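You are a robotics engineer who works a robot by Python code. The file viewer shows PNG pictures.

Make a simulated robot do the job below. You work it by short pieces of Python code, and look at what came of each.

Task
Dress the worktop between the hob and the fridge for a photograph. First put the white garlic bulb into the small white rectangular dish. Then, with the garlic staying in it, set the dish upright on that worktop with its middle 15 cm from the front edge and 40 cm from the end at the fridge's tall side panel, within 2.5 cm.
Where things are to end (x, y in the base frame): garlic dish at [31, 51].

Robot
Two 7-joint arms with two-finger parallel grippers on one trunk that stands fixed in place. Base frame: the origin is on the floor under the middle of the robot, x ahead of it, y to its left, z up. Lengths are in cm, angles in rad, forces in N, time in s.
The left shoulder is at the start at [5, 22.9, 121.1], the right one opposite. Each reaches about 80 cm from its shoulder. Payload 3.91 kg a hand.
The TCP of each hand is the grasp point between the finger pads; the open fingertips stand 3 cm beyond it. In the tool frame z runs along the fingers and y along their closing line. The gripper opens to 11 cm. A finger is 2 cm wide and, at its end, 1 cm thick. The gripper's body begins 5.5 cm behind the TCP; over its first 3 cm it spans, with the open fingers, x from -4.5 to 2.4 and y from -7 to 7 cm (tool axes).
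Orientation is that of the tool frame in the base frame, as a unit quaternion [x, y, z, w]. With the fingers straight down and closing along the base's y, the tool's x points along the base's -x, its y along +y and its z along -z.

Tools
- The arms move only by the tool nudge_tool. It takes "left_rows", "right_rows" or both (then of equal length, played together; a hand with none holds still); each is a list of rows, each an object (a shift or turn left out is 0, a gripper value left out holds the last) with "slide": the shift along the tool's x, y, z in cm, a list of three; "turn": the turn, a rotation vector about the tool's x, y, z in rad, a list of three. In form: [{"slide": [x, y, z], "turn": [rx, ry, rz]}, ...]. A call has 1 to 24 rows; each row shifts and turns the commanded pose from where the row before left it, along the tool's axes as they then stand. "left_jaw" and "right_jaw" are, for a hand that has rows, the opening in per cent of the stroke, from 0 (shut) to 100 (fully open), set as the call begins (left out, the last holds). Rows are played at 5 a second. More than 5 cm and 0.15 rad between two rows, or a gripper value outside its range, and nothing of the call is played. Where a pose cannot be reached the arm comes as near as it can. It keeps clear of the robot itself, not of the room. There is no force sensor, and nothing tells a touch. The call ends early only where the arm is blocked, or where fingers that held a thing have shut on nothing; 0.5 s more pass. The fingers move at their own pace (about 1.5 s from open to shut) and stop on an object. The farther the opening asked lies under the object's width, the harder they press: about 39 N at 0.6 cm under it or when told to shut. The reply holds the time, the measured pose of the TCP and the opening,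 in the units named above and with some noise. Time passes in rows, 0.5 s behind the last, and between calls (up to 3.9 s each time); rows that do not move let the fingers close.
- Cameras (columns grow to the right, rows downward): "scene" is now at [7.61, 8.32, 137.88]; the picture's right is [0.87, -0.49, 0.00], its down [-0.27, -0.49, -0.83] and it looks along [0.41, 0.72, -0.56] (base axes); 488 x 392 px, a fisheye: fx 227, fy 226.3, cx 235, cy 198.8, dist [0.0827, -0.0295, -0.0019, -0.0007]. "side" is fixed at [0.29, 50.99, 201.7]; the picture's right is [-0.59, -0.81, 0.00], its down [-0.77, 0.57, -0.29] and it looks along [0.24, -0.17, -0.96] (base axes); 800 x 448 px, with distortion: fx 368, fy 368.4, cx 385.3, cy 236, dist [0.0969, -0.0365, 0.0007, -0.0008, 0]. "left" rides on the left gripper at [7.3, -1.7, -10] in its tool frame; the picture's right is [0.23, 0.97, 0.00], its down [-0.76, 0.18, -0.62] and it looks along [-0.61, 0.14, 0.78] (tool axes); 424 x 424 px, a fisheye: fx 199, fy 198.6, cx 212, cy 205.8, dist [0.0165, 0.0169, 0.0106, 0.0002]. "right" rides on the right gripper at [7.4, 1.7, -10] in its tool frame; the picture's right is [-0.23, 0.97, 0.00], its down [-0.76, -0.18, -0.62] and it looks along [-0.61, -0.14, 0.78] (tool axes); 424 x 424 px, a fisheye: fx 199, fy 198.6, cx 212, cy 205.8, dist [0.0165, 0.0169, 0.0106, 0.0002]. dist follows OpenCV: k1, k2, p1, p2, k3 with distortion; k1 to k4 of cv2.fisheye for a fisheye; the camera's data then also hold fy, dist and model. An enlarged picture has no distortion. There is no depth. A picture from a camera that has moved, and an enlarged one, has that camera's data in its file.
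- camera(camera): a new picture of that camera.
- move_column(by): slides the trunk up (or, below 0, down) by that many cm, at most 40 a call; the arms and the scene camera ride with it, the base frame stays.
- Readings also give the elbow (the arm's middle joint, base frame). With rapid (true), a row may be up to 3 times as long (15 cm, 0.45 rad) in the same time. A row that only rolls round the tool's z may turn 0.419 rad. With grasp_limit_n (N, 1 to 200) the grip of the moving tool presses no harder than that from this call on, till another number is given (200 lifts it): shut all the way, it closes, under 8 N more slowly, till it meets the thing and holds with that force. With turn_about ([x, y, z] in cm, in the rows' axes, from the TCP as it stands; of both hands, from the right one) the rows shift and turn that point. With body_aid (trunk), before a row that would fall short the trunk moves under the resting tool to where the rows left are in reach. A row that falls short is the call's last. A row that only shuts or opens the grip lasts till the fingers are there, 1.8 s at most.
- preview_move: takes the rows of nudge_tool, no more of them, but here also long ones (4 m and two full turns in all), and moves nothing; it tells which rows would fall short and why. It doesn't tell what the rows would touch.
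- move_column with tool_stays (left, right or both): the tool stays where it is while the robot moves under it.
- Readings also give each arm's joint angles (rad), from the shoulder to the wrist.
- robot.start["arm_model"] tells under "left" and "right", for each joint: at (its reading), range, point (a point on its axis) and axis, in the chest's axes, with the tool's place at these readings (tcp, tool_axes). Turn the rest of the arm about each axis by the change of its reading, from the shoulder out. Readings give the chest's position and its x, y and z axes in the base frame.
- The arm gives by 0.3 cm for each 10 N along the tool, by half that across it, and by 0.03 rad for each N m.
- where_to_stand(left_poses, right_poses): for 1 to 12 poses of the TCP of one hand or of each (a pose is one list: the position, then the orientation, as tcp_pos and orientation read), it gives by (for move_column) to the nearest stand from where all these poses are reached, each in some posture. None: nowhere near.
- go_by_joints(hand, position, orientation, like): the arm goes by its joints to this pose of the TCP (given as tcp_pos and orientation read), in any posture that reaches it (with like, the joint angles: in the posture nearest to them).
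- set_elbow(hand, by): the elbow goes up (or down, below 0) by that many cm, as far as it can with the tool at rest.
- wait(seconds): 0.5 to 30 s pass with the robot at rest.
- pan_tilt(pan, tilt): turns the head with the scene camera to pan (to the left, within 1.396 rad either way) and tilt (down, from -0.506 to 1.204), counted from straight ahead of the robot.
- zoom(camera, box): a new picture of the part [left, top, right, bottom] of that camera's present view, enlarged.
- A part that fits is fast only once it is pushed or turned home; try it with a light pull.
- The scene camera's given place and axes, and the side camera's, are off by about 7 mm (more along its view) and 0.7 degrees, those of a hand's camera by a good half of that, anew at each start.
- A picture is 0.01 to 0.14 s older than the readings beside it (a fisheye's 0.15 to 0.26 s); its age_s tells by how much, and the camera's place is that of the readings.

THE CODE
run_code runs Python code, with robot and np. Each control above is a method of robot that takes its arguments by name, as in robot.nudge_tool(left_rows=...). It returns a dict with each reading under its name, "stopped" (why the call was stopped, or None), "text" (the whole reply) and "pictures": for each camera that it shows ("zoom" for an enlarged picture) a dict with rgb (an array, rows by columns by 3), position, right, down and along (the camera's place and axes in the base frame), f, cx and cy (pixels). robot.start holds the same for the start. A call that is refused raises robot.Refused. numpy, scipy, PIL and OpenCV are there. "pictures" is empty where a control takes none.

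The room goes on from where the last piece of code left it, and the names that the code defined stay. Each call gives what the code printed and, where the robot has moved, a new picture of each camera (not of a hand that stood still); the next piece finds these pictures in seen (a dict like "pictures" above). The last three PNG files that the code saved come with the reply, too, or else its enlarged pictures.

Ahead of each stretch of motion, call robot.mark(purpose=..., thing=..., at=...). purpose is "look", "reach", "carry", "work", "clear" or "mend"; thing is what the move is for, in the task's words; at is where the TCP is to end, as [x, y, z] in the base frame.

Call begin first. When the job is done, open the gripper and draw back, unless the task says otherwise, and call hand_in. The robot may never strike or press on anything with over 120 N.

Request:
begin()

```text
The code runs in /workdir/runs/start0.
time_s: 0.0
left_tcp_pos: [19.44, 29.35, 124.65]
left_orientation: [0.0, 1.0, 0.0, 0.002]
left_gripper_width: 10.97
left_joint angles: [0.548, 2.117, 0.269, 2.339, -0.616, 1.763, -2.356]
left_elbow: [-2.1, 49.07, 136.28]
right_tcp_pos: [34.72, 6.04, 125.11]
right_orientation: [-0.002, 1.0, 0.0, 0.0]
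right_gripper_width: 10.98
right_joint angles: [2.033, 0.054, -1.339, 1.497, -1.112, 1.836, -1.581]
right_elbow: [32.74, -22.5, 135.39]
trunk travel left (down, up): [-43.1, 7.2]
chest position: [0.08, -0.03, 121.1]
chest axes: [[1.0, 0.0004, 0.0], [-0.0004, 1.0, 0.0], [0.0, 0.0, 1.0]]
head pan, tilt: [1.058, 0.592]
at 0 s; pictures: scene, right, left, side
```

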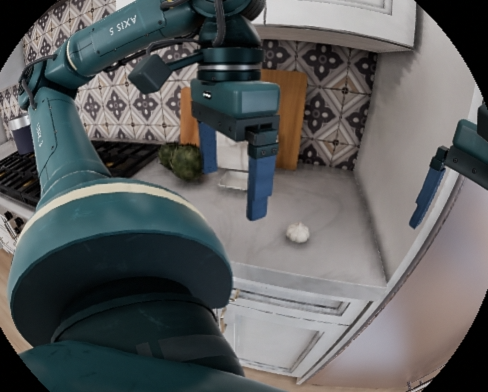

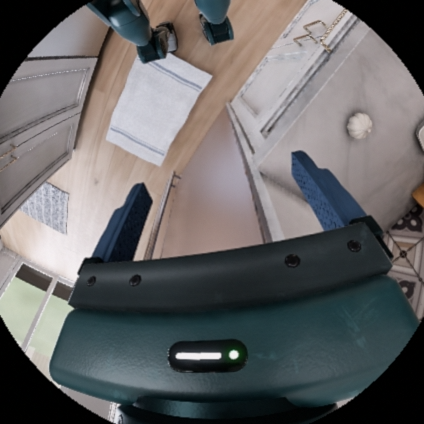

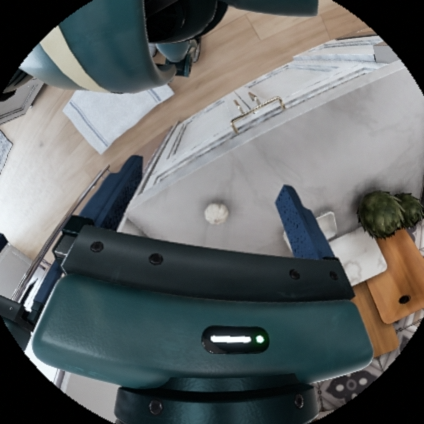

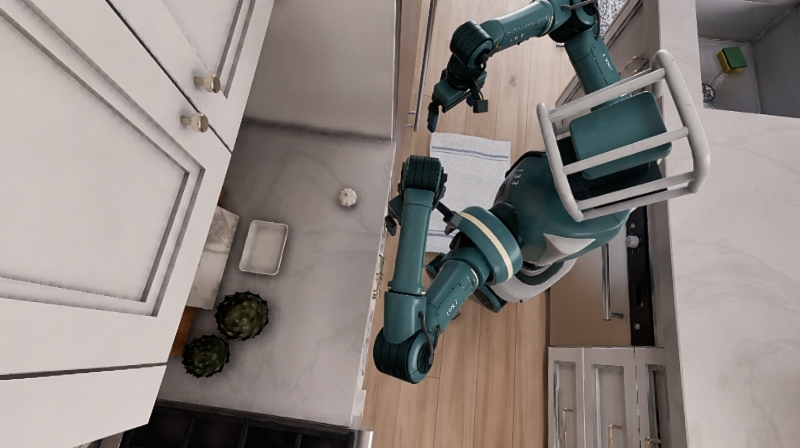

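```python
import json
print(robot.start.keys())
print(robot.start['arm_model'])
for k,v in robot.start['pictures'].items():
    print(k,{a:b for a,b in v.items() if a!='rgb'})
z1=robot.zoom(camera='side',box=[200,170,400,310])
z2=robot.zoom(camera='scene',box=[190,130,340,270])
z3=robot.zoom(camera='left',box=[180,160,380,300])
for z in (z1,z2,z3):
    print({a:b for a,b in z['pictures']['zoom'].items() if a!='rgb'}, z['pictures']['zoom']['rgb'].shape)
```

```text
dict_keys(['stopped', 'text', 'time_s', 'left_tcp_pos', 'left_orientation', 'left_gripper_width', 'left_joint angles', 'left_elbow', 'right_tcp_pos', 'right_orientation', 'right_gripper_width', 'right_joint angles', 'right_elbow', 'trunk travel left (down, up)', 'chest position', 'chest axes', 'head pan, tilt', 'pictures', 'arm_model'])
{'left': {'at': [0.54716, 2.11621, 0.26808, 2.33874, -0.61523, 1.76313, -2.35672], 'range': [[-1.15192, 2.96706], [-0.40143, 2.56563], [-2.56563, 2.56563], [0.03491, 2.51327], [-2.86234, 2.86234], [-2.00713, 2.00713], [-3.00197, 3.00197]], 'point': [[5.0, 16.46, 0.0], [5.0, 22.9, 0.0], [2.49, 30.85, 4.12], [-1.96, 49.13, 15.12], [5.31, 43.52, 18.57], [19.49, 29.38, 22.49], [19.49, 29.38, 16.99]], 'axis': [[0.0, -1.0, 0.0], [0.854, 0.0, 0.5203], [0.2699, -0.8549, -0.443], [0.6552, 0.5003, -0.5661], [-0.6951, 0.6928, -0.1922], [0.7059, 0.7083, 0.0003], [-0.001, 0.0005, 1.0]], 'slides': [False, False, False, False, False, False, False], 'tcp': [19.51, 29.37, 3.49], 'tool_axes': [[-1.0, -0.0012, -0.001], [-0.0012, 1.0, -0.0005], [0.001, -0.0005, -1.0]]}, 'right': {'at': [2.03278, 0.05376, -1.33814, 1.49697, -1.11247, 1.83521, -1.58179], 'range': [[-1.15192, 2.96706], [-0.40143, 2.56563], [-2.56563, 2.56563], [0.03491, 2.51327], [-2.86234, 2.86234], [-2.00713, 2.00713], [-3.00197, 3.00197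]], 'point': [[5.0, -16.46, 0.0], [5.0, -22.9, 0.0], [13.31, -23.4, 4.14], [32.6, -22.62, 14.26], [34.49, -13.61, 17.63], [34.69, 6.08, 22.97], [34.69, 6.08, 17.47]], 'axis': [[0.0, -1.0, 0.0], [0.4458, 0.0, -0.8951], [0.8938, -0.0538, 0.4452], [-0.4449, -0.2303, 0.8655], [0.0102, 0.965, 0.262], [-0.9999, 0.0105, 0.0], [0.0, 0.0006, -1.0]], 'slides': [False, False, False, False, False, False, False], 'tcp': [34.69, 6.09, 3.97], 'tool_axes': [[-1.0, -0.0005, 0.0], [-0.0005, 1.0, 0.0006], [0.0, 0.0006, -1.0]]}}
scene {'position': array([  7.61,   8.32, 137.88]), 'right': array([ 0.8712, -0.4909,  0.    ]), 'down': array([-0.2735, -0.4855, -0.8303]), 'along': array([ 0.4076,  0.7234, -0.5573]), 'f': 227.0, 'cx': 235.0, 'cy': 198.8, 'fy': 226.3, 'dist': array([ 0.0827, -0.0295, -0.0019, -0.0007]), 'model': 'fisheye', 'age_s': 0.22}
right {'position': array([ 27.24,   7.66, 135.16]), 'right': array([0.226 , 0.9742, 0.0012]), 'down': array([ 0.762 , -0.1776,  0.6228]), 'along': array([ 0.607 , -0.1398, -0.7823]), 'f': 199.0, 'cx': 212.0, 'cy': 205.8, 'fy': 198.6, 'dist': array([0.0165, 0.0169, 0.0106, 0.0002]), 'model': 'fisheye', 'age_s': 0.225}
left {'position': array([ 12.08,  27.74, 134.56]), 'right': array([-2.290e-01,  9.735e-01, -4.000e-04]), 'down': array([0.7604, 0.1792, 0.6242]), 'along': array([ 0.6077,  0.1426, -0.7813]), 'f': 199.0, 'cx': 212.0, 'cy': 205.8, 'fy': 198.6, 'dist': array([0.0165, 0.0169, 0.0106, 0.0002]), 'model': 'fisheye', 'age_s': 0.236}
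side {'position': array([  0.29,  50.99, 201.7 ]), 'right': array([-0.5914, -0.8063,  0.    ]), 'down': array([-0.7708,  0.5654, -0.2935]), 'along': array([ 0.2366, -0.1736, -0.956 ]), 'f': 368.0, 'cx': 385.3, 'cy': 236.0, 'fy': 368.4, 'dist': array([ 0.0969, -0.0365,  0.0007, -0.0008,  0.    ]), 'model': 'radial', 'age_s': 0.017}
{'position': array([  0.29,  50.99, 201.7 ]), 'right': array([-0.5914, -0.8063,  0.    ]), 'down': array([-0.7708,  0.5654, -0.2935]), 'along': array([ 0.2366, -0.1736, -0.956 ]), 'f': 1182.6, 'cx': 667.3, 'cy': 211.3, 'age_s': 0.017} (448, 800, 3)
{'position': array([  7.61,   8.32, 137.88]), 'right': array([ 0.8712, -0.4909,  0.    ]), 'down': array([-0.2735, -0.4855, -0.8303]), 'along': array([ 0.4076,  0.7234, -0.5573]), 'f': 687.7, 'cx': 141.3, 'cy': 239.5, 'age_s': 0.22} (488, 488, 3)
{'position': array([ 12.08,  27.74, 134.56]), 'right': array([-2.290e-01,  9.735e-01, -4.000e-04]), 'down': array([0.7604, 0.1792, 0.6242]), 'along': array([ 0.6077,  0.1426, -0.7813]), 'f': 312.3, 'cx': 54.3, 'cy': 155.2, 'age_s': 0.236} (424, 424, 3)
at 0 s; pictures: 002_zoom.png, 003_zoom.png, 004_zoom.png
```

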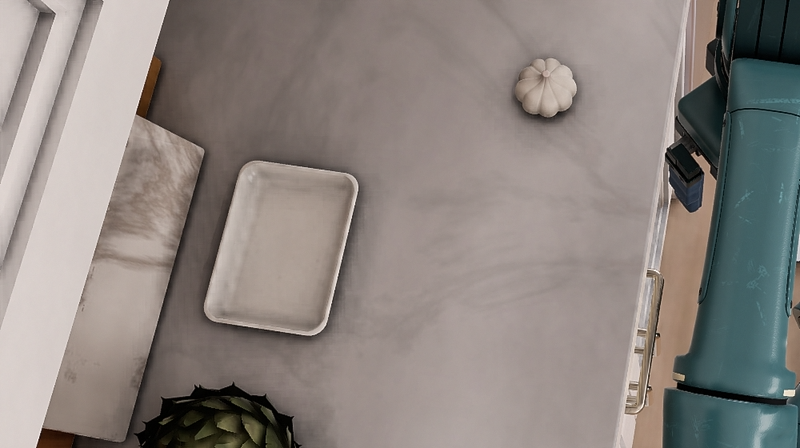

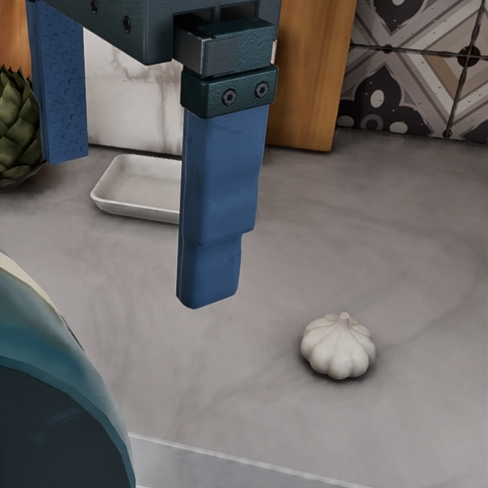

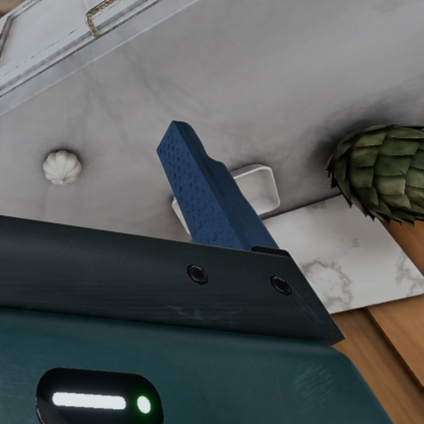

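```python
import cv2
from PIL import Image
from scipy.spatial.transform import Rotation as R
def ray(p,u,v):
    f=p['f'];fy=p.get('fy',f)
    K=np.array([[f,0,p['cx']],[0,fy,p['cy']],[0,0,1.]])
    pt=np.array([[[u,v]]],float)
    m=p.get('model')
    if m=='fisheye': xy=cv2.fisheye.undistortPoints(pt,K,np.array(p['dist']))[0,0]
    elif m=='radial': xy=cv2.undistortPoints(pt,K,np.array(p['dist']))[0,0]
    else: xy=np.array([(u-p['cx'])/f,(v-p['cy'])/fy])
    d=xy[0]*np.array(p['right'])+xy[1]*np.array(p['down'])+np.array(p['along'])
    return np.array(p['position'],float),d/np.linalg.norm(d)
def onz(p,u,v,z):
    o,d=ray(p,u,v); return o+d*(z-o[2])/d[2]
def tri(rs):
    A=np.zeros((3,3));b=np.zeros(3)
    for o,d in rs:
        M=np.eye(3)-np.outer(d,d);A+=M;b+=M@o
    x=np.linalg.solve(A,b)
    return x,[round(float(np.linalg.norm(np.cross(x-o,d))),2) for o,d in rs]
def proj(p,X):
    X=np.atleast_2d(np.array(X,float))-p['position']
    c=np.stack([X@p['right'],X@p['down'],X@p['along']],1)
    f=p['f'];fy=p.get('fy',f)
    K=np.array([[f,0,p['cx']],[0,fy,p['cy']],[0,0,1.]])
    m=p.get('model')
    if m=='fisheye': return cv2.fisheye.projectPoints(c[None],np.zeros(3),np.zeros(3),K,np.array(p['dist']))[0][0]
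    return cv2.projectPoints(c,np.zeros(3),np.zeros(3),K,np.array(p['dist']) if m else None)[0][:,0]
def Z(cam,box): return robot.zoom(camera=cam,box=box)['pictures']['zoom']
np.set_printoptions(precision=2,suppress=True)
P=robot.start['pictures']
gs=Z('side',[315,180,380,215]); gc=Z('scene',[275,210,320,255]); gl=Z('left',[192,190,240,238]); gr=Z('right',[335,100,385,150])
ims=[cv2.resize(g['rgb'],None,fx=1,fy=1) for g in (gs,gc,gl,gr)]
print([i.shape for i in ims])
Image.fromarray(gs['rgb']).save('a.png');Image.fromarray(gc['rgb']).save('b.png');Image.fromarray(np.hstack([gl['rgb'],gr['rgb']])).save('c.png')
```

```text
[(448, 800, 3), (488, 488, 3), (424, 424, 3), (424, 424, 3)]
at 0 s; pictures: a.png, b.png, c.png
```

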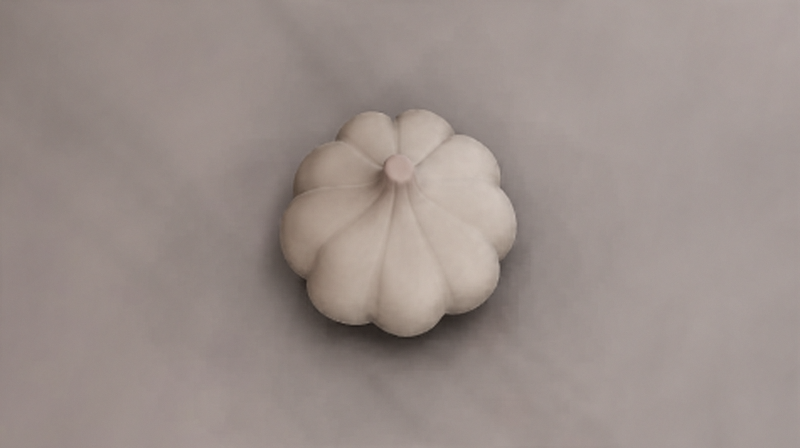

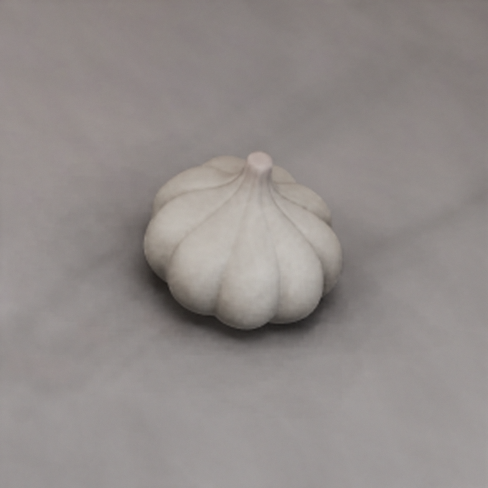

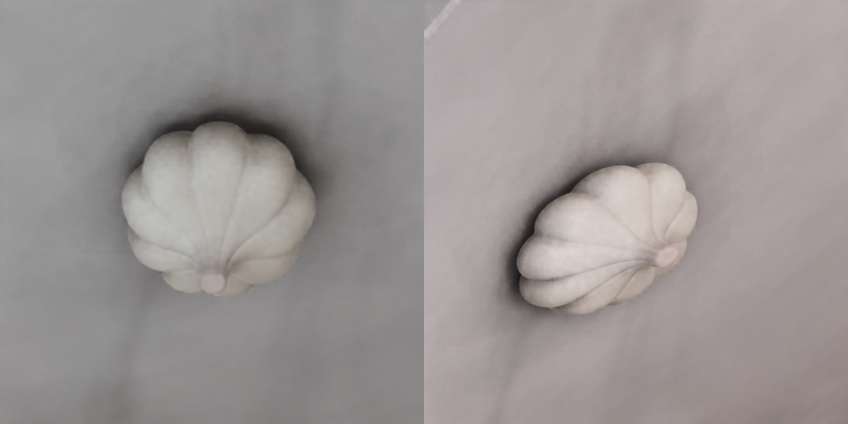

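```python
rs=[ray(gs,398,166),ray(gc,260,159),ray(gl,213,283),ray(gr,666-424,257)]
print('tip',tri(rs)); print(tri(rs[2:]), tri([rs[0],rs[2]]))
rc=[ray(gs,398,224),ray(gc,242,245),ray(gl,218,207),ray(gr,607-424,238)]
print('ctr',tri(rc), tri(rc[2:]))
x,_=tri(rc)
for g,w in((gs,236),(gc,198),(gl,194)):
    print(w/g['f']*((x-g['position'])@g['along']))
ds=Z('side',[215,210,335,280]); dl=Z('left',[270,195,350,275]); dc=Z('scene',[205,150,275,220])
Image.fromarray(ds['rgb']).save('a.png');Image.fromarray(dl['rgb']).save('b.png');Image.fromarray(dc['rgb']).save('c.png')
```

```text
tip (array([ 40.44,  34.96, 104.44]), [0.83, 0.43, 0.54, 0.25])
(array([ 40.68,  35.4 , 103.53]), [0.03, 0.03]) (array([ 40.91,  34.87, 103.92]), [0.67, 0.67])
ctr (array([ 40.58,  35.2 , 101.09]), [0.83, 0.31, 0.51, 0.18]) (array([ 40.72,  35.61, 100.3 ]), [0.03, 0.03])
5.626811477391309
5.80595268849885
5.461916522572246
at 0 s; pictures: a.png, b.png, c.png
```

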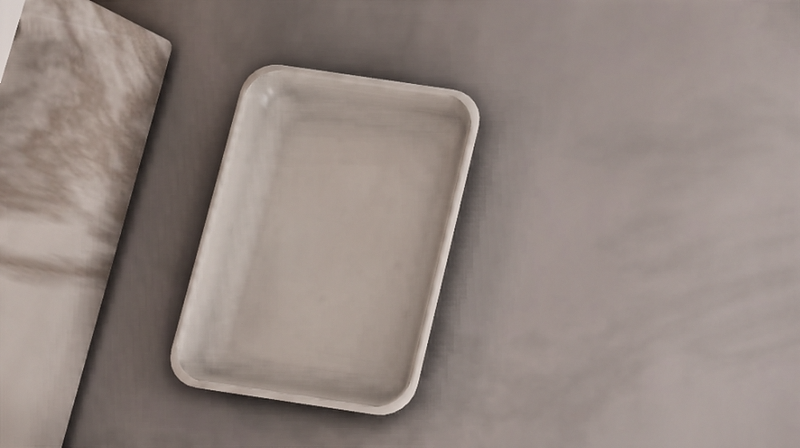

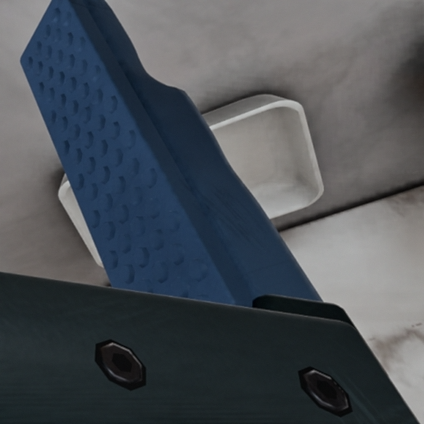

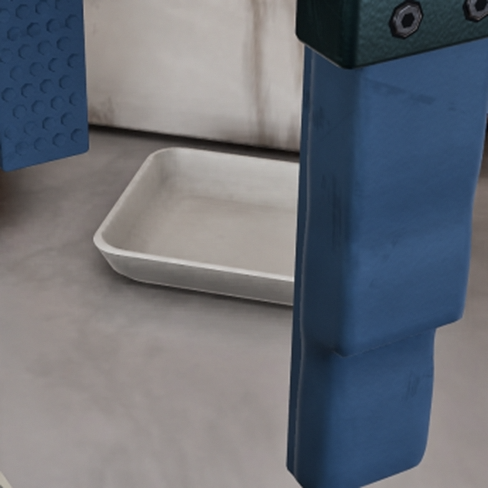

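```python
print('BR',tri([ray(ds,401,409),ray(dc,96,246),ray(dl,298,102)]))
print('BL',tri([ray(ds,174,376),ray(dc,157,150),ray(dl,322,197)]))
for zz in (101.5,102.5):
    C=np.array([onz(ds,u,v,zz) for u,v in [(249,60),(486,94),(406,420),(163,382)]])
    print(C,C.mean(0),[np.linalg.norm(C[i]-C[(i+1)%4]) for i in range(4)],[np.degrees(np.arctan2(*(C[(i+1)%4]-C[i])[[1,0]])) for i in range(4)])
es=Z('side',[150,100,450,448]); ec=Z('scene',[220,150,420,350]); el=Z('left',[100,40,424,364])
Image.fromarray(es['rgb']).save('a.png');Image.fromarray(ec['rgb']).save('b.png');Image.fromarray(el['rgb']).save('c.png')
```

```text
BR (array([ 33.13,  63.35, 102.21]), [0.6, 0.37, 0.53])
BL (array([ 40.09,  70.51, 101.98]), [0.7, 0.51, 0.71])
[[ 51.67  60.59 101.5 ]
 [ 44.    52.85 101.5 ]
 [ 33.46  63.45 101.5 ]
 [ 41.08  71.03 101.5 ]] [ 42.55  61.98 101.5 ] [np.float64(10.891370914398665), np.float64(14.9483560988988), np.float64(10.745638933276576), np.float64(14.880115149436525)] [np.float64(-134.77723026209017), np.float64(134.84496564968433), np.float64(44.860236942248235), np.float64(-44.5947956844321)]
[[ 51.16  60.49 102.5 ]
 [ 43.57  52.84 102.5 ]
 [ 33.13  63.33 102.5 ]
 [ 40.67  70.83 102.5 ]] [ 42.13  61.87 102.5 ] [np.float64(10.7826745978877), np.float64(14.799170908291025), np.float64(10.63839702775486), np.float64(14.731611006228576)] [np.float64(-134.7772302620902), np.float64(134.84496564968435), np.float64(44.860236942248235), np.float64(-44.59479568443212)]
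at 0 s; pictures: a.png, b.png, c.png
```

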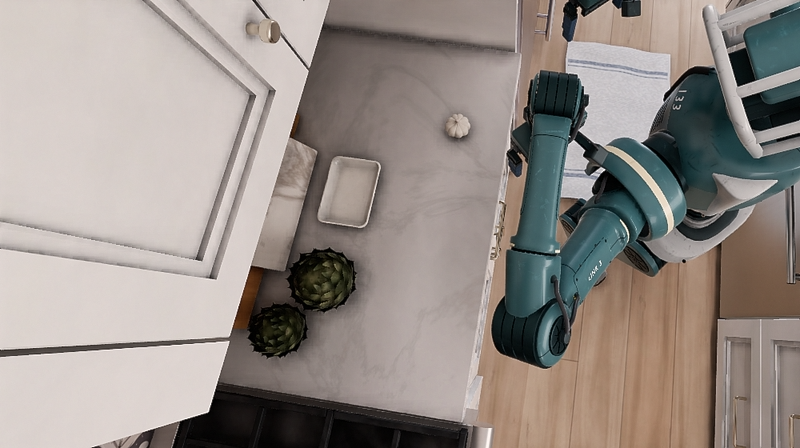

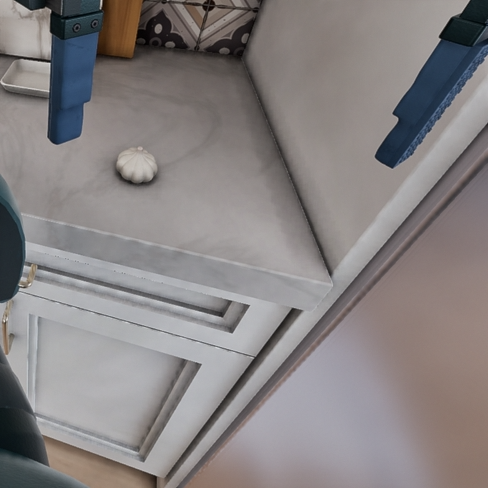

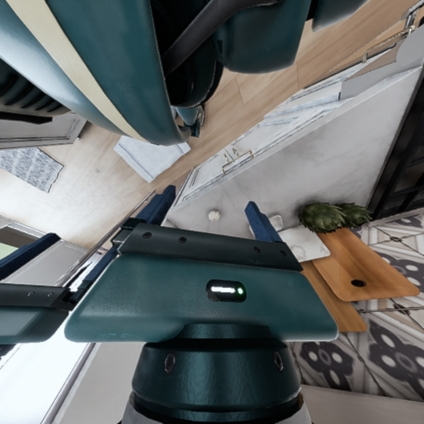

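```python
cs=Z('side',[350,115,430,160]); cc=Z('scene',[355,255,415,315]); cr=Z('right',[235,140,295,200]); cl=Z('left',[105,190,165,250])
Image.fromarray(cs['rgb']).save('a.png');Image.fromarray(cc['rgb']).save('b.png');Image.fromarray(np.hstack([cl['rgb'],cr['rgb']])).save('c.png')
```

```text
at 0 s; pictures: a.png, b.png, c.png
```

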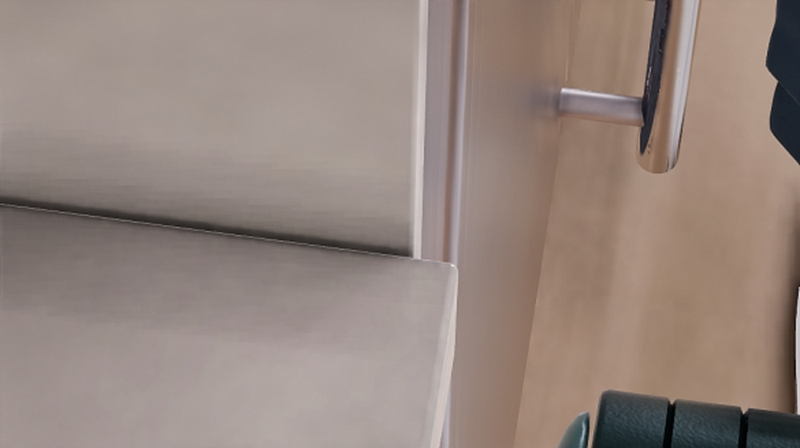

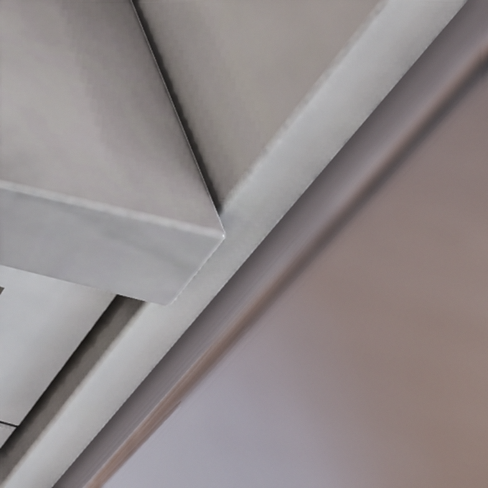

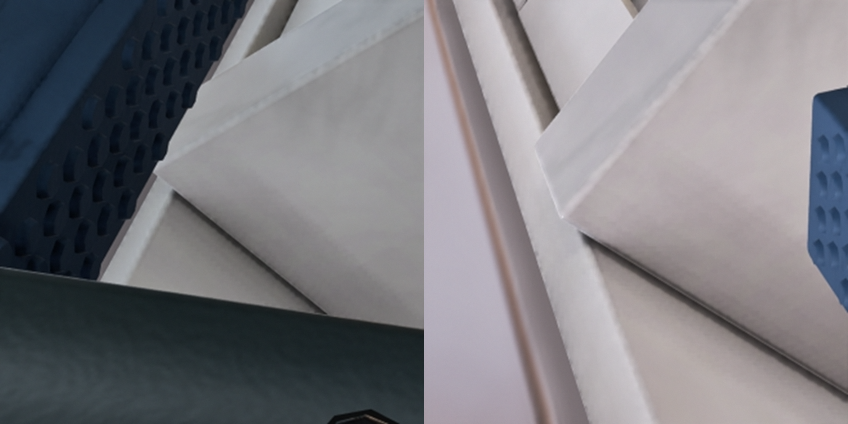

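```python
rk=[ray(cs,454,264),ray(cc,224,235),ray(cl,154,170),ray(cr,562-424,218)]
print(tri(rk),tri(rk[2:]),tri(rk[1:]))
K0,_=tri(rk)
zt=99.0
for p,pts in ((es,[(519,54),(490,240),(463,420)]),(es,[(519,54),(400,38),(327,27)]),(ec,[(332,284),(200,255),(25,213)]),(ec,[(332,284),(290,175),(245,57)])):
    X=np.array([onz(p,u,v,zt) for u,v in pts]);d=X[-1]-X[0];print(X[:,:2].round(1).tolist(),np.degrees(np.arctan2(d[1],d[0])))
u=np.array([-1,1])/2**.5; n=np.array([1,1])/2**.5
print(K0[:2]+40*u+15*n)
# dish base edge in the scene camera
for uv in [(135,279),(290,307)]: print(onz(dc,*uv,99.0),onz(dc,*uv,99.5))
for uv in [(110,251),(290,280)]: print(onz(dc,*uv,102.1))
bs=Z('side',[160,170,340,380]); Image.fromarray(bs['rgb']).save('a.png')
Image.fromarray(cv2.resize(P['scene']['rgb'],None,fx=2,fy=2,interpolation=cv2.INTER_CUBIC)).save('b.png')
Image.fromarray(cv2.resize(P['left']['rgb'],None,fx=2,fy=2,interpolation=cv2.INTER_CUBIC)).save('c.png')
```

```text
(array([48.39, 12.29, 98.5 ]), [1.12, 0.25, 0.67, 0.29]) (array([48.74, 12.58, 97.57]), [0.15, 0.15]) (array([48.7 , 12.57, 97.76]), [0.16, 0.13, 0.2])
[[48.9, 11.9], [16.5, 43.7], [-8.6, 68.1]] 135.66064058051128
[[48.9, 11.9], [69.5, 32.5], [82.7, 45.3]] 44.669448007203876
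[[47.8, 12.5], [38.2, 22.0], [23.5, 37.4]] 134.33397236506167
[[47.8, 12.5], [60.3, 24.6], [89.1, 52.1]] 43.76483205305694
[30.71 51.18]
[35.59 65.15 99.  ] [35.23 64.42 99.5 ]
[40.74 59.4  99.  ] [40.31 58.74 99.5 ]
[ 33.48  63.33 102.1 ]
[ 39.26  57.2  102.1 ]
at 0 s; pictures: a.png, b.png, c.png
```

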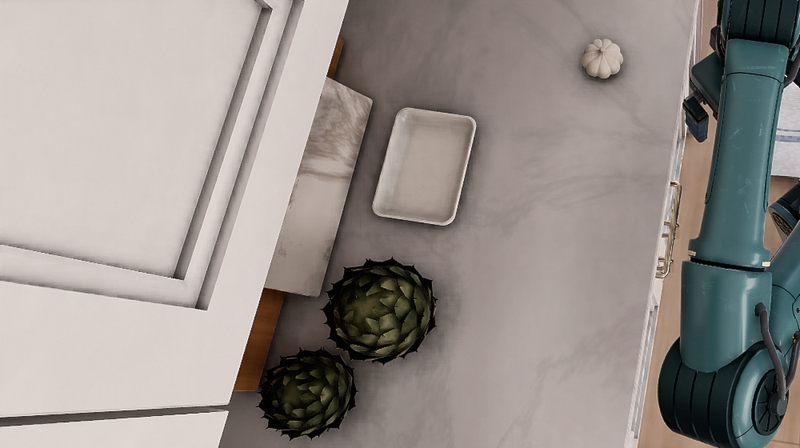

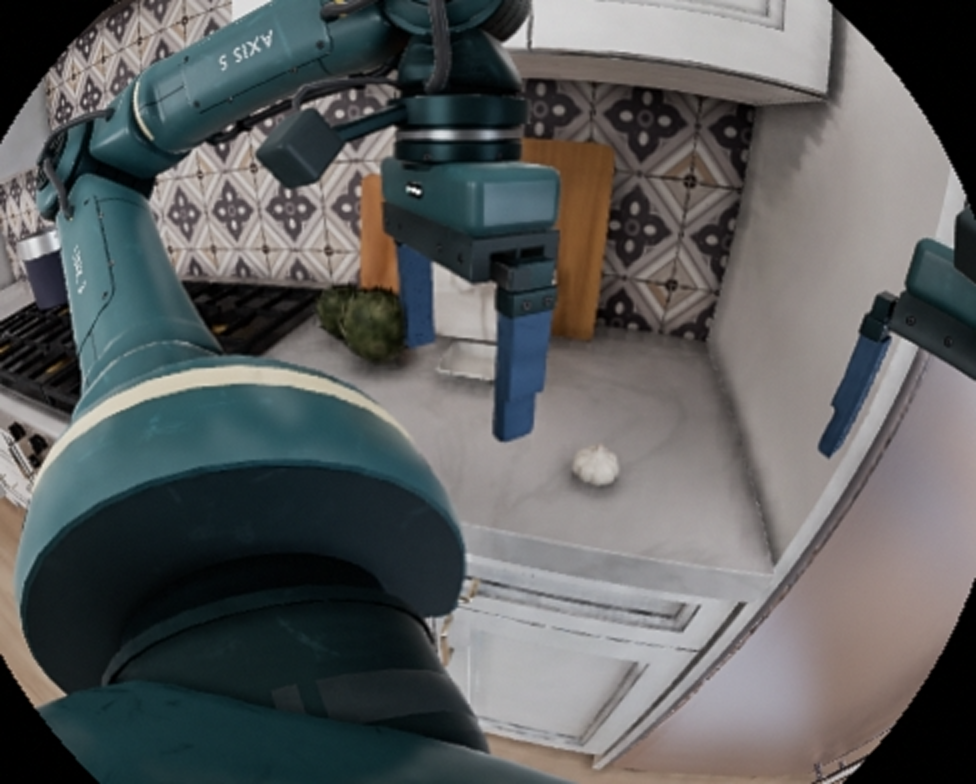

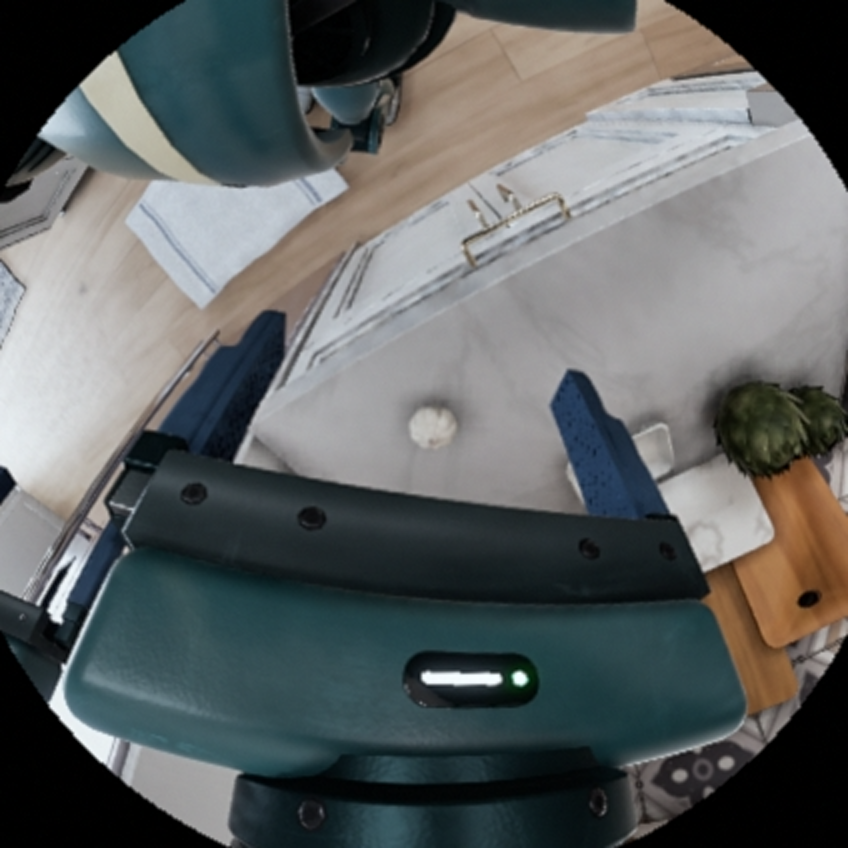

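```python
K=np.array([48.6,12.5,0]); U=np.array([-1,1,0])/2**.5; N=np.array([1,1,0])/2**.5; ZZ=np.array([0,0,1.])
def st(X): X=np.array(X)-K; return np.array([X@U,X@N,X[...,2]]).T
# cabinet lower front edge
def tz(r): o,d=r; return np.array([(o-K)@N,o[2]]),np.array([d@N,d[2]])
(o1,d1),(o2,d2)=tz(ray(P['side'],200,262)),tz(ray(P['scene'],330,27))
a=np.linalg.solve(np.stack([d1,-d2],1),o2-o1);print('cabinet t,z',o1+a[0]*d1)
print('board base',st(onz(bs,372,99,98.5)),st(onz(bs,320,295,98.5)),'artichoke',st(onz(bs,385,260,104)))
Rdown=R.from_quat([0,1,0,0])
def yaw(deg): return R.from_euler('z',deg,degrees=True)*Rdown
cmd={'p':np.array(robot.start['left_tcp_pos']),'R':R.from_quat(robot.start['left_orientation'])}
def rows_from(poses,p0=None,R0=None):
    p=cmd['p'] if p0 is None else p0; Rr=cmd['R'] if R0 is None else R0
    rows=[]
    for q,Q in poses:
        rows.append({'slide':[float(x) for x in Rr.inv().apply(q-p)],'turn':[float(x) for x in (Rr.inv()*Q).as_rotvec()]}); p,Rr=q,Q
    return rows
def bez(ctrl,R1,n,p0=None,R0=None,r0=0.,r1=1.):
    from math import comb
    p=cmd['p'] if p0 is None else p0; Rr=cmd['R'] if R0 is None else R0
    C=np.array([p]+[np.array(c,float) for c in ctrl]);m=len(C)-1
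    tt=np.linspace(0,1,400); B=sum(comb(m,i)*(tt**i*(1-tt)**(m-i))[:,None]*C[i] for i in range(m+1))
    L=np.r_[0,np.cumsum(np.linalg.norm(np.diff(B,axis=0),axis=1))]
    rv=(Rr.inv()*R1).as_rotvec(); out=[]
    for k in range(1,n+1):
        s=(1-np.cos(np.pi*k/n))/2
        q=np.array([np.interp(s*L[-1],L,B[:,j]) for j in range(3)])
        out.append((q,Rr*R.from_rotvec(rv*np.clip((s-r0)/(r1-r0),0,1))))
    return out
def play(poses,**kw):
    r=robot.nudge_tool(left_rows=rows_from(poses),**kw)
    cmd['p'],cmd['R']=poses[-1]
    print(r['text']); print('cmd',cmd['p'],cmd['R'].as_quat(),'err',np.array(r['left_tcp_pos'])-cmd['p'])
    return r
G=np.array([40.7,35.5,0])
ps=bez([G+[-4,-2,122],G+[0,0,111]],yaw(45),12)
print(robot.preview_move(left_rows=rows_from(ps+[(G+[0,0,101.7],yaw(45)),(G+[0,0,110],yaw(45)),(np.array([42.4,62,110]),yaw(45)),(np.array([42.4,62,102]),yaw(45))]))['text'])
```

```text
cabinet t,z [ 22.34 146.83]
board base [30.52 41.36 98.5 ] [57.46 40.85 98.5 ] artichoke [ 52.34  31.62 104.  ]
every row is in reach
at 0 s; pictures: scene, side
```

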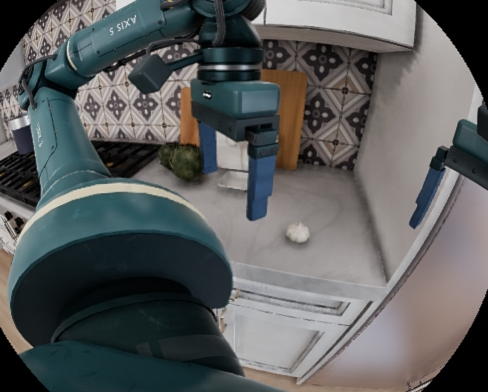

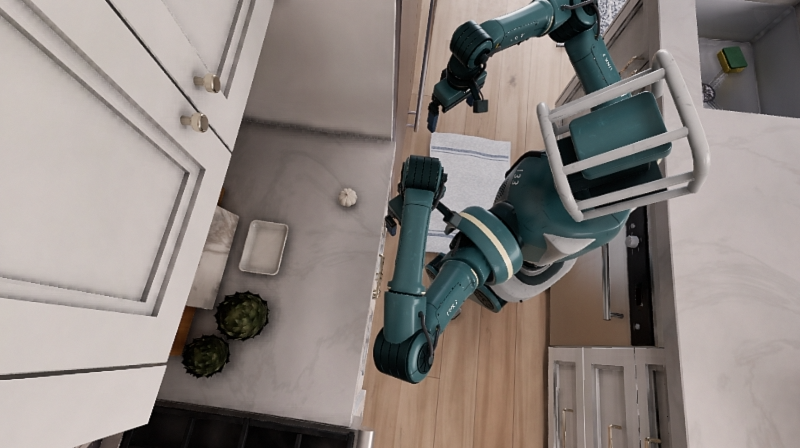

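```python
robot.mark(purpose='reach',thing='white garlic bulb',at=[40.7,35.5,101.8])
r=play(bez([G+[-4,-1.5,122],G+[0,0,110]],yaw(45),12),left_jaw=80)
g2l=Z('left',[160,90,290,220]); g2c=Z('scene',[265,185,335,255]); d2c=Z('scene',[210,150,280,220])
Image.fromarray(g2l['rgb']).save('a.png');Image.fromarray(g2c['rgb']).save('b.png');Image.fromarray(d2c['rgb']).save('c.png')
```

```text
time_s: 2.9
left_tcp_pos: [40.78, 35.57, 109.77]
left_orientation: [-0.384, 0.923, 0.001, -0.003]
left_gripper_width: 8.81
left_joint angles: [-0.389, 2.299, 0.229, 1.897, -0.969, 1.166, -1.925]
left_elbow: [14.7, 45.75, 139.88]
right_tcp_pos: [34.73, 6.02, 125.12]
right_orientation: [-0.001, 1.0, 0.0, 0.0]
right_gripper_width: 10.98
right_joint angles: [2.033, 0.054, -1.337, 1.496, -1.112, 1.836, -1.583]
right_elbow: [32.74, -22.5, 135.39]
left joints allow a turn about the tool's z of: [1.222, -5.061]
trunk travel left (down, up): [-43.1, 7.2]
chest position: [0.08, -0.04, 121.05]
chest axes: [[1.0, 0.0, 0.0], [0.0, 1.0, 0.0001], [0.0, -0.0001, 1.0]]
head pan, tilt: [1.058, 0.592]
cmd [ 40.7  35.5 110. ] [-0.38  0.92  0.   -0.  ] err [ 0.08  0.07 -0.23]
at 3 s; pictures: scene, left, side, a.png, b.png, c.png
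```

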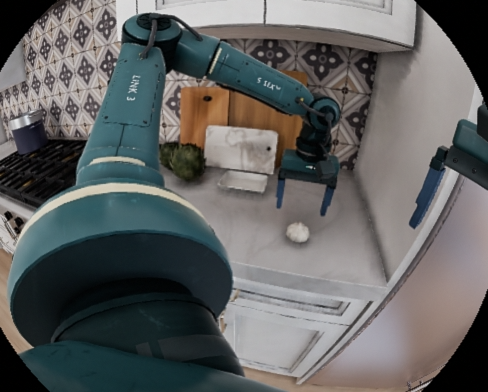

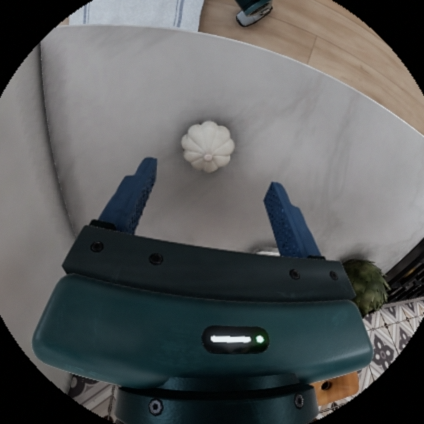

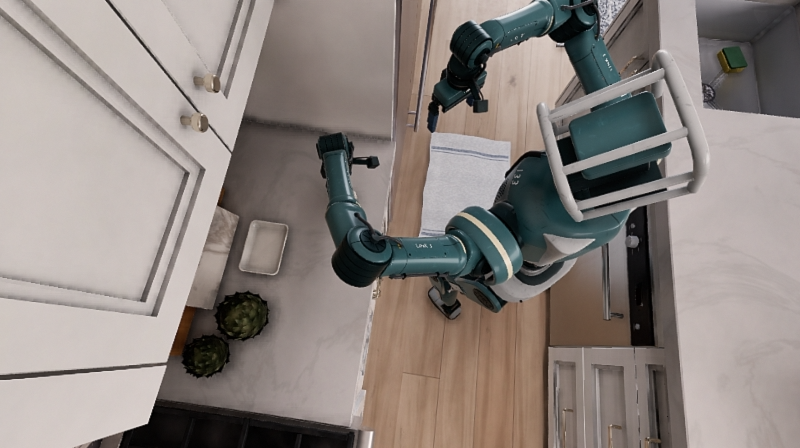

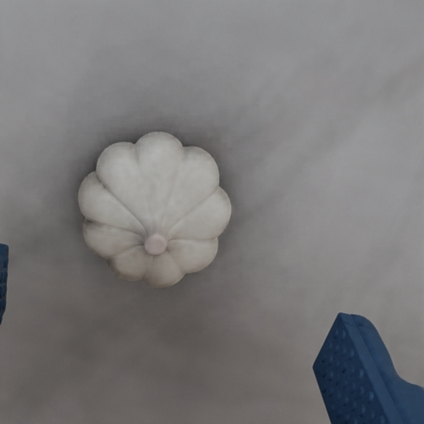

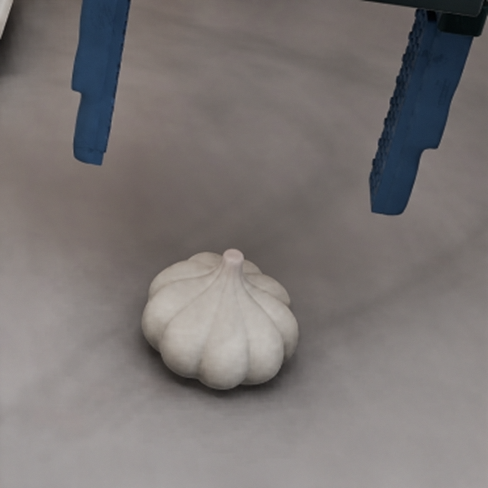

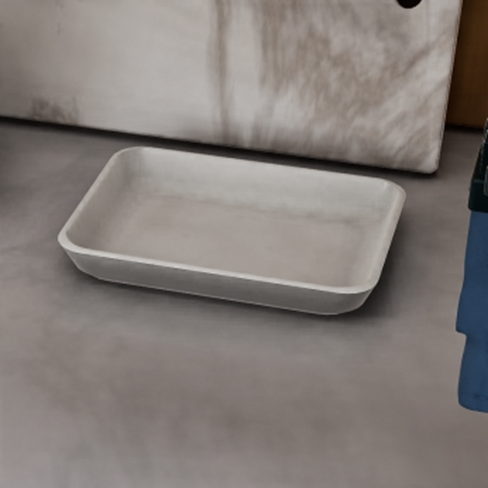

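```python
S1=dict(seen)
print('tip',tri([ray(g2l,155.5,243.5),ray(gl,213,283),ray(gr,242,257)]))
print('tip',tri([ray(g2l,155.5,243.5),ray(gl,213,283)]))
c,_=tri([ray(g2l,155,209.5),ray(gl,218,209),ray(gr,183,238)]);print(c,_)
print('width',153/g2l['f']*((c-g2l['position'])@g2l['along']),194/gl['f']*((c-gl['position'])@gl['along']))
# fingertips in the scene camera
Rt=R.from_quat(r['left_orientation']);T=np.array(r['left_tcp_pos']);w=r['left_gripper_width']/2
for sy in(1,-1):
    print(proj(g2c,[T+Rt.apply([1,sy*w,3]),T+Rt.apply([-1,sy*w,3]),T+Rt.apply([1,sy*(w+1),3])]))
print(proj(g2l,[T+Rt.apply([1,w,3]),T+Rt.apply([-1,w,3]),T+Rt.apply([1,-w,3])]))
k2l=Z('left',[40,10,130,100]); f2l=Z('left',[200,10,290,100]); d2s=Z('side',[222,217,312,277])
Image.fromarray(np.hstack([k2l['rgb'],f2l['rgb']])).save('a.png')
d3c=Z('scene',[240,165,275,200]);d4c=Z('scene',[213,162,248,197]);Image.fromarray(np.hstack([d4c['rgb'],d3c['rgb']])).save('b.png');Image.fromarray(d2s['rgb']).save('c.png')
```

```text
tip (array([ 40.91,  35.43, 103.34]), [0.24, 0.08, 0.2])
tip (array([ 41.25,  35.51, 102.85]), [0.03, 0.03])
[ 40.99  35.59 100.12] [0.33, 0.09, 0.25]
width 5.59904129735712 5.592190516659361
[[119.86 193.84]
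 [124.9  161.58]
 [ 91.29 189.15]]
[[382.62 236.93]
 [379.48 202.07]
 [413.76 242.04]]
[[337.48 300.19]
 [309.05 358.47]
 [  7.05 228.79]]
at 3 s; pictures: a.png, b.png, c.png
```

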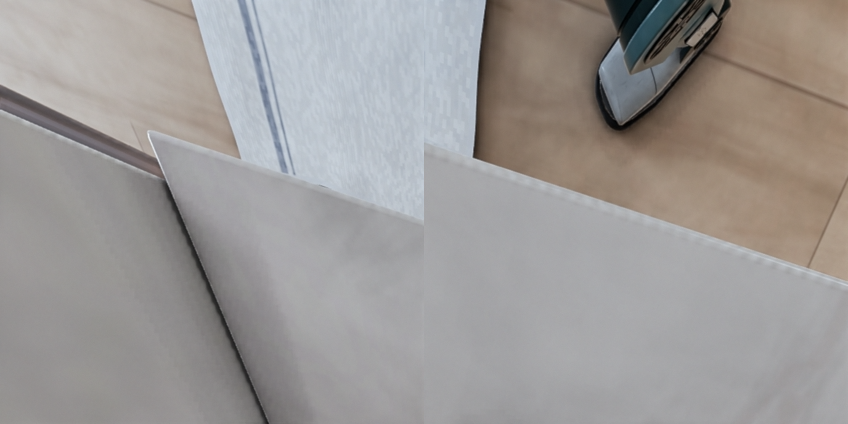

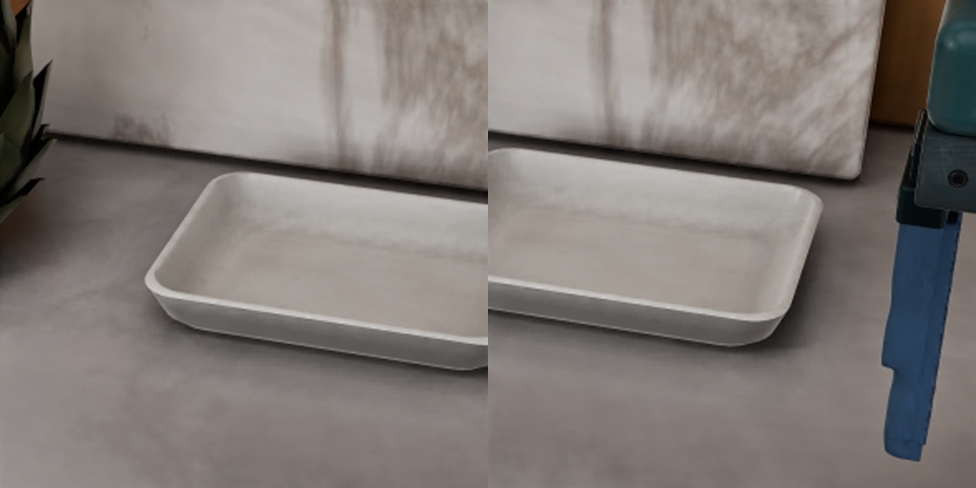

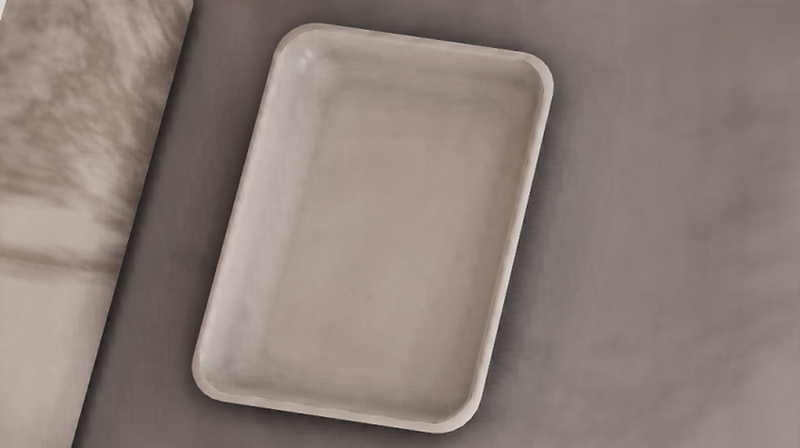

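```python
from scipy.optimize import least_squares
def corr(p,e):
    q=dict(p);A=np.stack([p['right'],p['down'],p['along']],1)
    q['position']=np.array(p['position'])+A@e[:3];B=A@R.from_rotvec(e[3:]).as_matrix()
    q['right'],q['down'],q['along']=B.T;return q
cams=['side','scene','left','right']
obs=[('tip','side',gs,398,166),('tip','scene',gc,260,159),('tip','left',gl,213,283),('tip','right',gr,242,257),('tip','left',g2l,155.5,243.5),('tip','scene',g2c,233,255),
('gc','side',gs,398,224),('gc','scene',gc,242,245),('gc','left',gl,218,209),('gc','right',gr,183,238),('gc','left',g2l,155,209.5),
('K','side',cs,454,264),('K','scene',cc,224,235),('K','left',cl,154,170),('K','right',cr,138,218),('K','left',k2l,149,131),
('BR','side',ds,401,409),('BR','scene',dc,96,246),('BR','left',dl,298,102),
('BL','side',ds,174,376),('BL','scene',dc,157,150),('BL','left',dl,322,197),
('TR','side',ds,475,100),('TR','scene',d2c,371,290),('TL','side',ds,255,70),('TL','scene',d2c,402,186)]
fobs=[('scene',g2c,T,Rt,w,1,1,102,165),('scene',g2c,T,Rt,w,1,-1,372,211),('left',g2l,T,Rt,w,1,1,339,313),('left',g2l,T,Rt,w,-1,1,313,366),('left',g2l,T,Rt,w,1,-1,8,245)]
lobs=[('front','side',es,490,240),('front','side',es,463,420),('front','scene',ec,25,213),('front','left',f2l,4,148),('front','left',f2l,420,288),('end','side',es,327,27),('end','scene',ec,245,57),('end','left',k2l,266,420)]
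def BA():
    names=sorted({o[0] for o in obs})
    X0=np.concatenate([tri([ray(o[2],o[3],o[4]) for o in obs if o[0]==nm])[0] for nm in names])
    def unpack(x): return dict(zip(cams,x[:24].reshape(4,6))),dict(zip(names,x[27:].reshape(-1,3))),x[24:27]
    def res(x):
        E,X,(L,hw,ang)=unpack(x);out=[]
        for c_ in cams:
            s=np.array([.5,.5,.9,.008,.008,.008])*(1 if c_ in('side','scene') else .6);out+=list(E[c_]/s)
        def rr(p,c_,u,v,Y,sg):
            o,d=ray(corr(p,E[c_]),u,v);return list(np.cross(Y-o,d)/sg)
        for nm,c_,p,u,v in obs: out+=rr(p,c_,u,v,X[nm],.1 if nm in('tip','K','tip2') else .2)
        for c_,p,T_,R_,w_,sx,sy,u,v in fobs: out+=rr(p,c_,u,v,T_+R_.apply([sx*hw,sy*w_,L]),.1)
        for nm,c_,p,u,v in lobs:
            a=ang+(np.pi/2 if nm=='front' else 0);e=np.array([np.cos(a),np.sin(a),0]);o,d=ray(corr(p,E[c_]),u,v);m=np.cross(e,d);out.append((X['K']-o)@m/np.linalg.norm(m)/.25)
        out+=[(L-3)/.2,(hw-1)/.15]
        zs=[X[k][2] for k in('BR','BL','TR','TL')];out+=list((np.array(zs)-np.mean(zs))/.1)
        return np.array(out)
    s=least_squares(res,np.r_[np.zeros(24),3,1,np.pi/4,X0]);E,X,ex=unpack(s.x)
    sd=np.sqrt(np.diag(np.linalg.inv(s.jac.T@s.jac)));_,Xs,_=unpack(sd)
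    print('cost',s.cost,ex[:2],np.degrees(ex[2]))
    for k in E: print(k,E[k][:3],np.degrees(E[k][3:]))
    for k in X: print(k,X[k],Xs[k])
    return E,X
E,X=BA()
```

```text
cost 15.315285008028043 [2.83 0.93] 44.98307971355007
side [-0.28  0.25  0.19] [-0.38 -0.14  0.21]
scene [0.93 0.36 0.81] [-0.63 -0.22 -0.27]
left [ 0.07 -0.25 -0.12] [-0.37 -0.51  0.19]
right [-0.04  0.1   0.51] [-0.09 -0.08  0.  ]
BL [ 41.05  71.61 100.22] [0.27 0.38 0.38]
BR [ 34.02  64.48 100.24] [0.23 0.33 0.38]
K [48.56 12.2  98.09] [0.18 0.14 0.28]
TL [ 51.26  61.55 100.22] [0.32 0.32 0.38]
TR [ 44.22  54.3  100.23] [0.27 0.28 0.38]
gc [41.29 35.41 99.81] [0.18 0.15 0.33]
tip [ 41.1   35.18 103.26] [0.12 0.1  0.23]
at 3 s; pictures: none, as the robot has not moved
```

```python
robot.mark(purpose='reach',thing='white garlic bulb',at=[41.2,35.35,101.7])
ps=bez([[41.15,35.3,107],[41.15,35.3,101.9]],yaw(45),6)
r=play(ps)
r=play([ps[-1]],left_jaw=0,grasp_limit_n=15)
g3l=Z('left',[130,130,300,300]); g3c=Z('scene',[265,195,335,265])
Image.fromarray(g3l['rgb']).save('a.png');Image.fromarray(g3c['rgb']).save('b.png')
```

```text
time_s: 4.5
left_tcp_pos: [41.06, 35.27, 101.89]
left_orientation: [-0.382, 0.924, 0.002, -0.003]
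left_gripper_width: 8.81
left_joint angles: [-0.593, 2.306, 0.218, 1.92, -1.082, 0.958, -1.859]
left_elbow: [18.42, 45.62, 137.69]
right_tcp_pos: [34.72, 6.04, 125.11]
right_orientation: [-0.002, 1.0, 0.0, 0.0]
right_gripper_width: 10.98
right_joint angles: [2.033, 0.052, -1.337, 1.496, -1.112, 1.836, -1.583]
right_elbow: [32.74, -22.5, 135.39]
left joints allow a turn about the tool's z of: [1.222, -5.061]
trunk travel left (down, up): [-43.1, 7.2]
chest position: [0.08, -0.03, 121.05]
chest axes: [[1.0, 0.0, 0.0], [0.0, 1.0, 0.0], [0.0, 0.0, 1.0]]
head pan, tilt: [1.058, 0.592]
cmd [ 41.15  35.3  101.9 ] [-0.38  0.92  0.    0.  ] err [-0.09 -0.03 -0.01]
time_s: 6.8
left_tcp_pos: [41.07, 35.27, 101.9]
left_orientation: [-0.382, 0.924, 0.001, -0.003]
left_gripper_width: 5.43
left_joint angles: [-0.593, 2.306, 0.218, 1.92, -1.082, 0.958, -1.859]
left_elbow: [18.42, 45.62, 137.69]
right_tcp_pos: [34.72, 6.04, 125.11]
right_orientation: [-0.002, 1.0, 0.0, 0.0]
right_gripper_width: 10.98
right_joint angles: [2.033, 0.052, -1.337, 1.496, -1.112, 1.836, -1.583]
right_elbow: [32.74, -22.5, 135.39]
left joints allow a turn about the tool's z of: [1.222, -5.061]
trunk travel left (down, up): [-43.1, 7.2]
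chest position: [0.08, -0.03, 121.05]
chest axes: [[1.0, 0.0, 0.0], [0.0, 1.0, 0.0], [0.0, 0.0, 1.0]]
head pan, tilt: [1.058, 0.592]
cmd [ 41.15  35.3  101.9 ] [-0.38  0.92  0.    0.  ] err [-0.08 -0.03  0.  ]
at 7 s; pictures: scene, left, side, a.png, b.png
```

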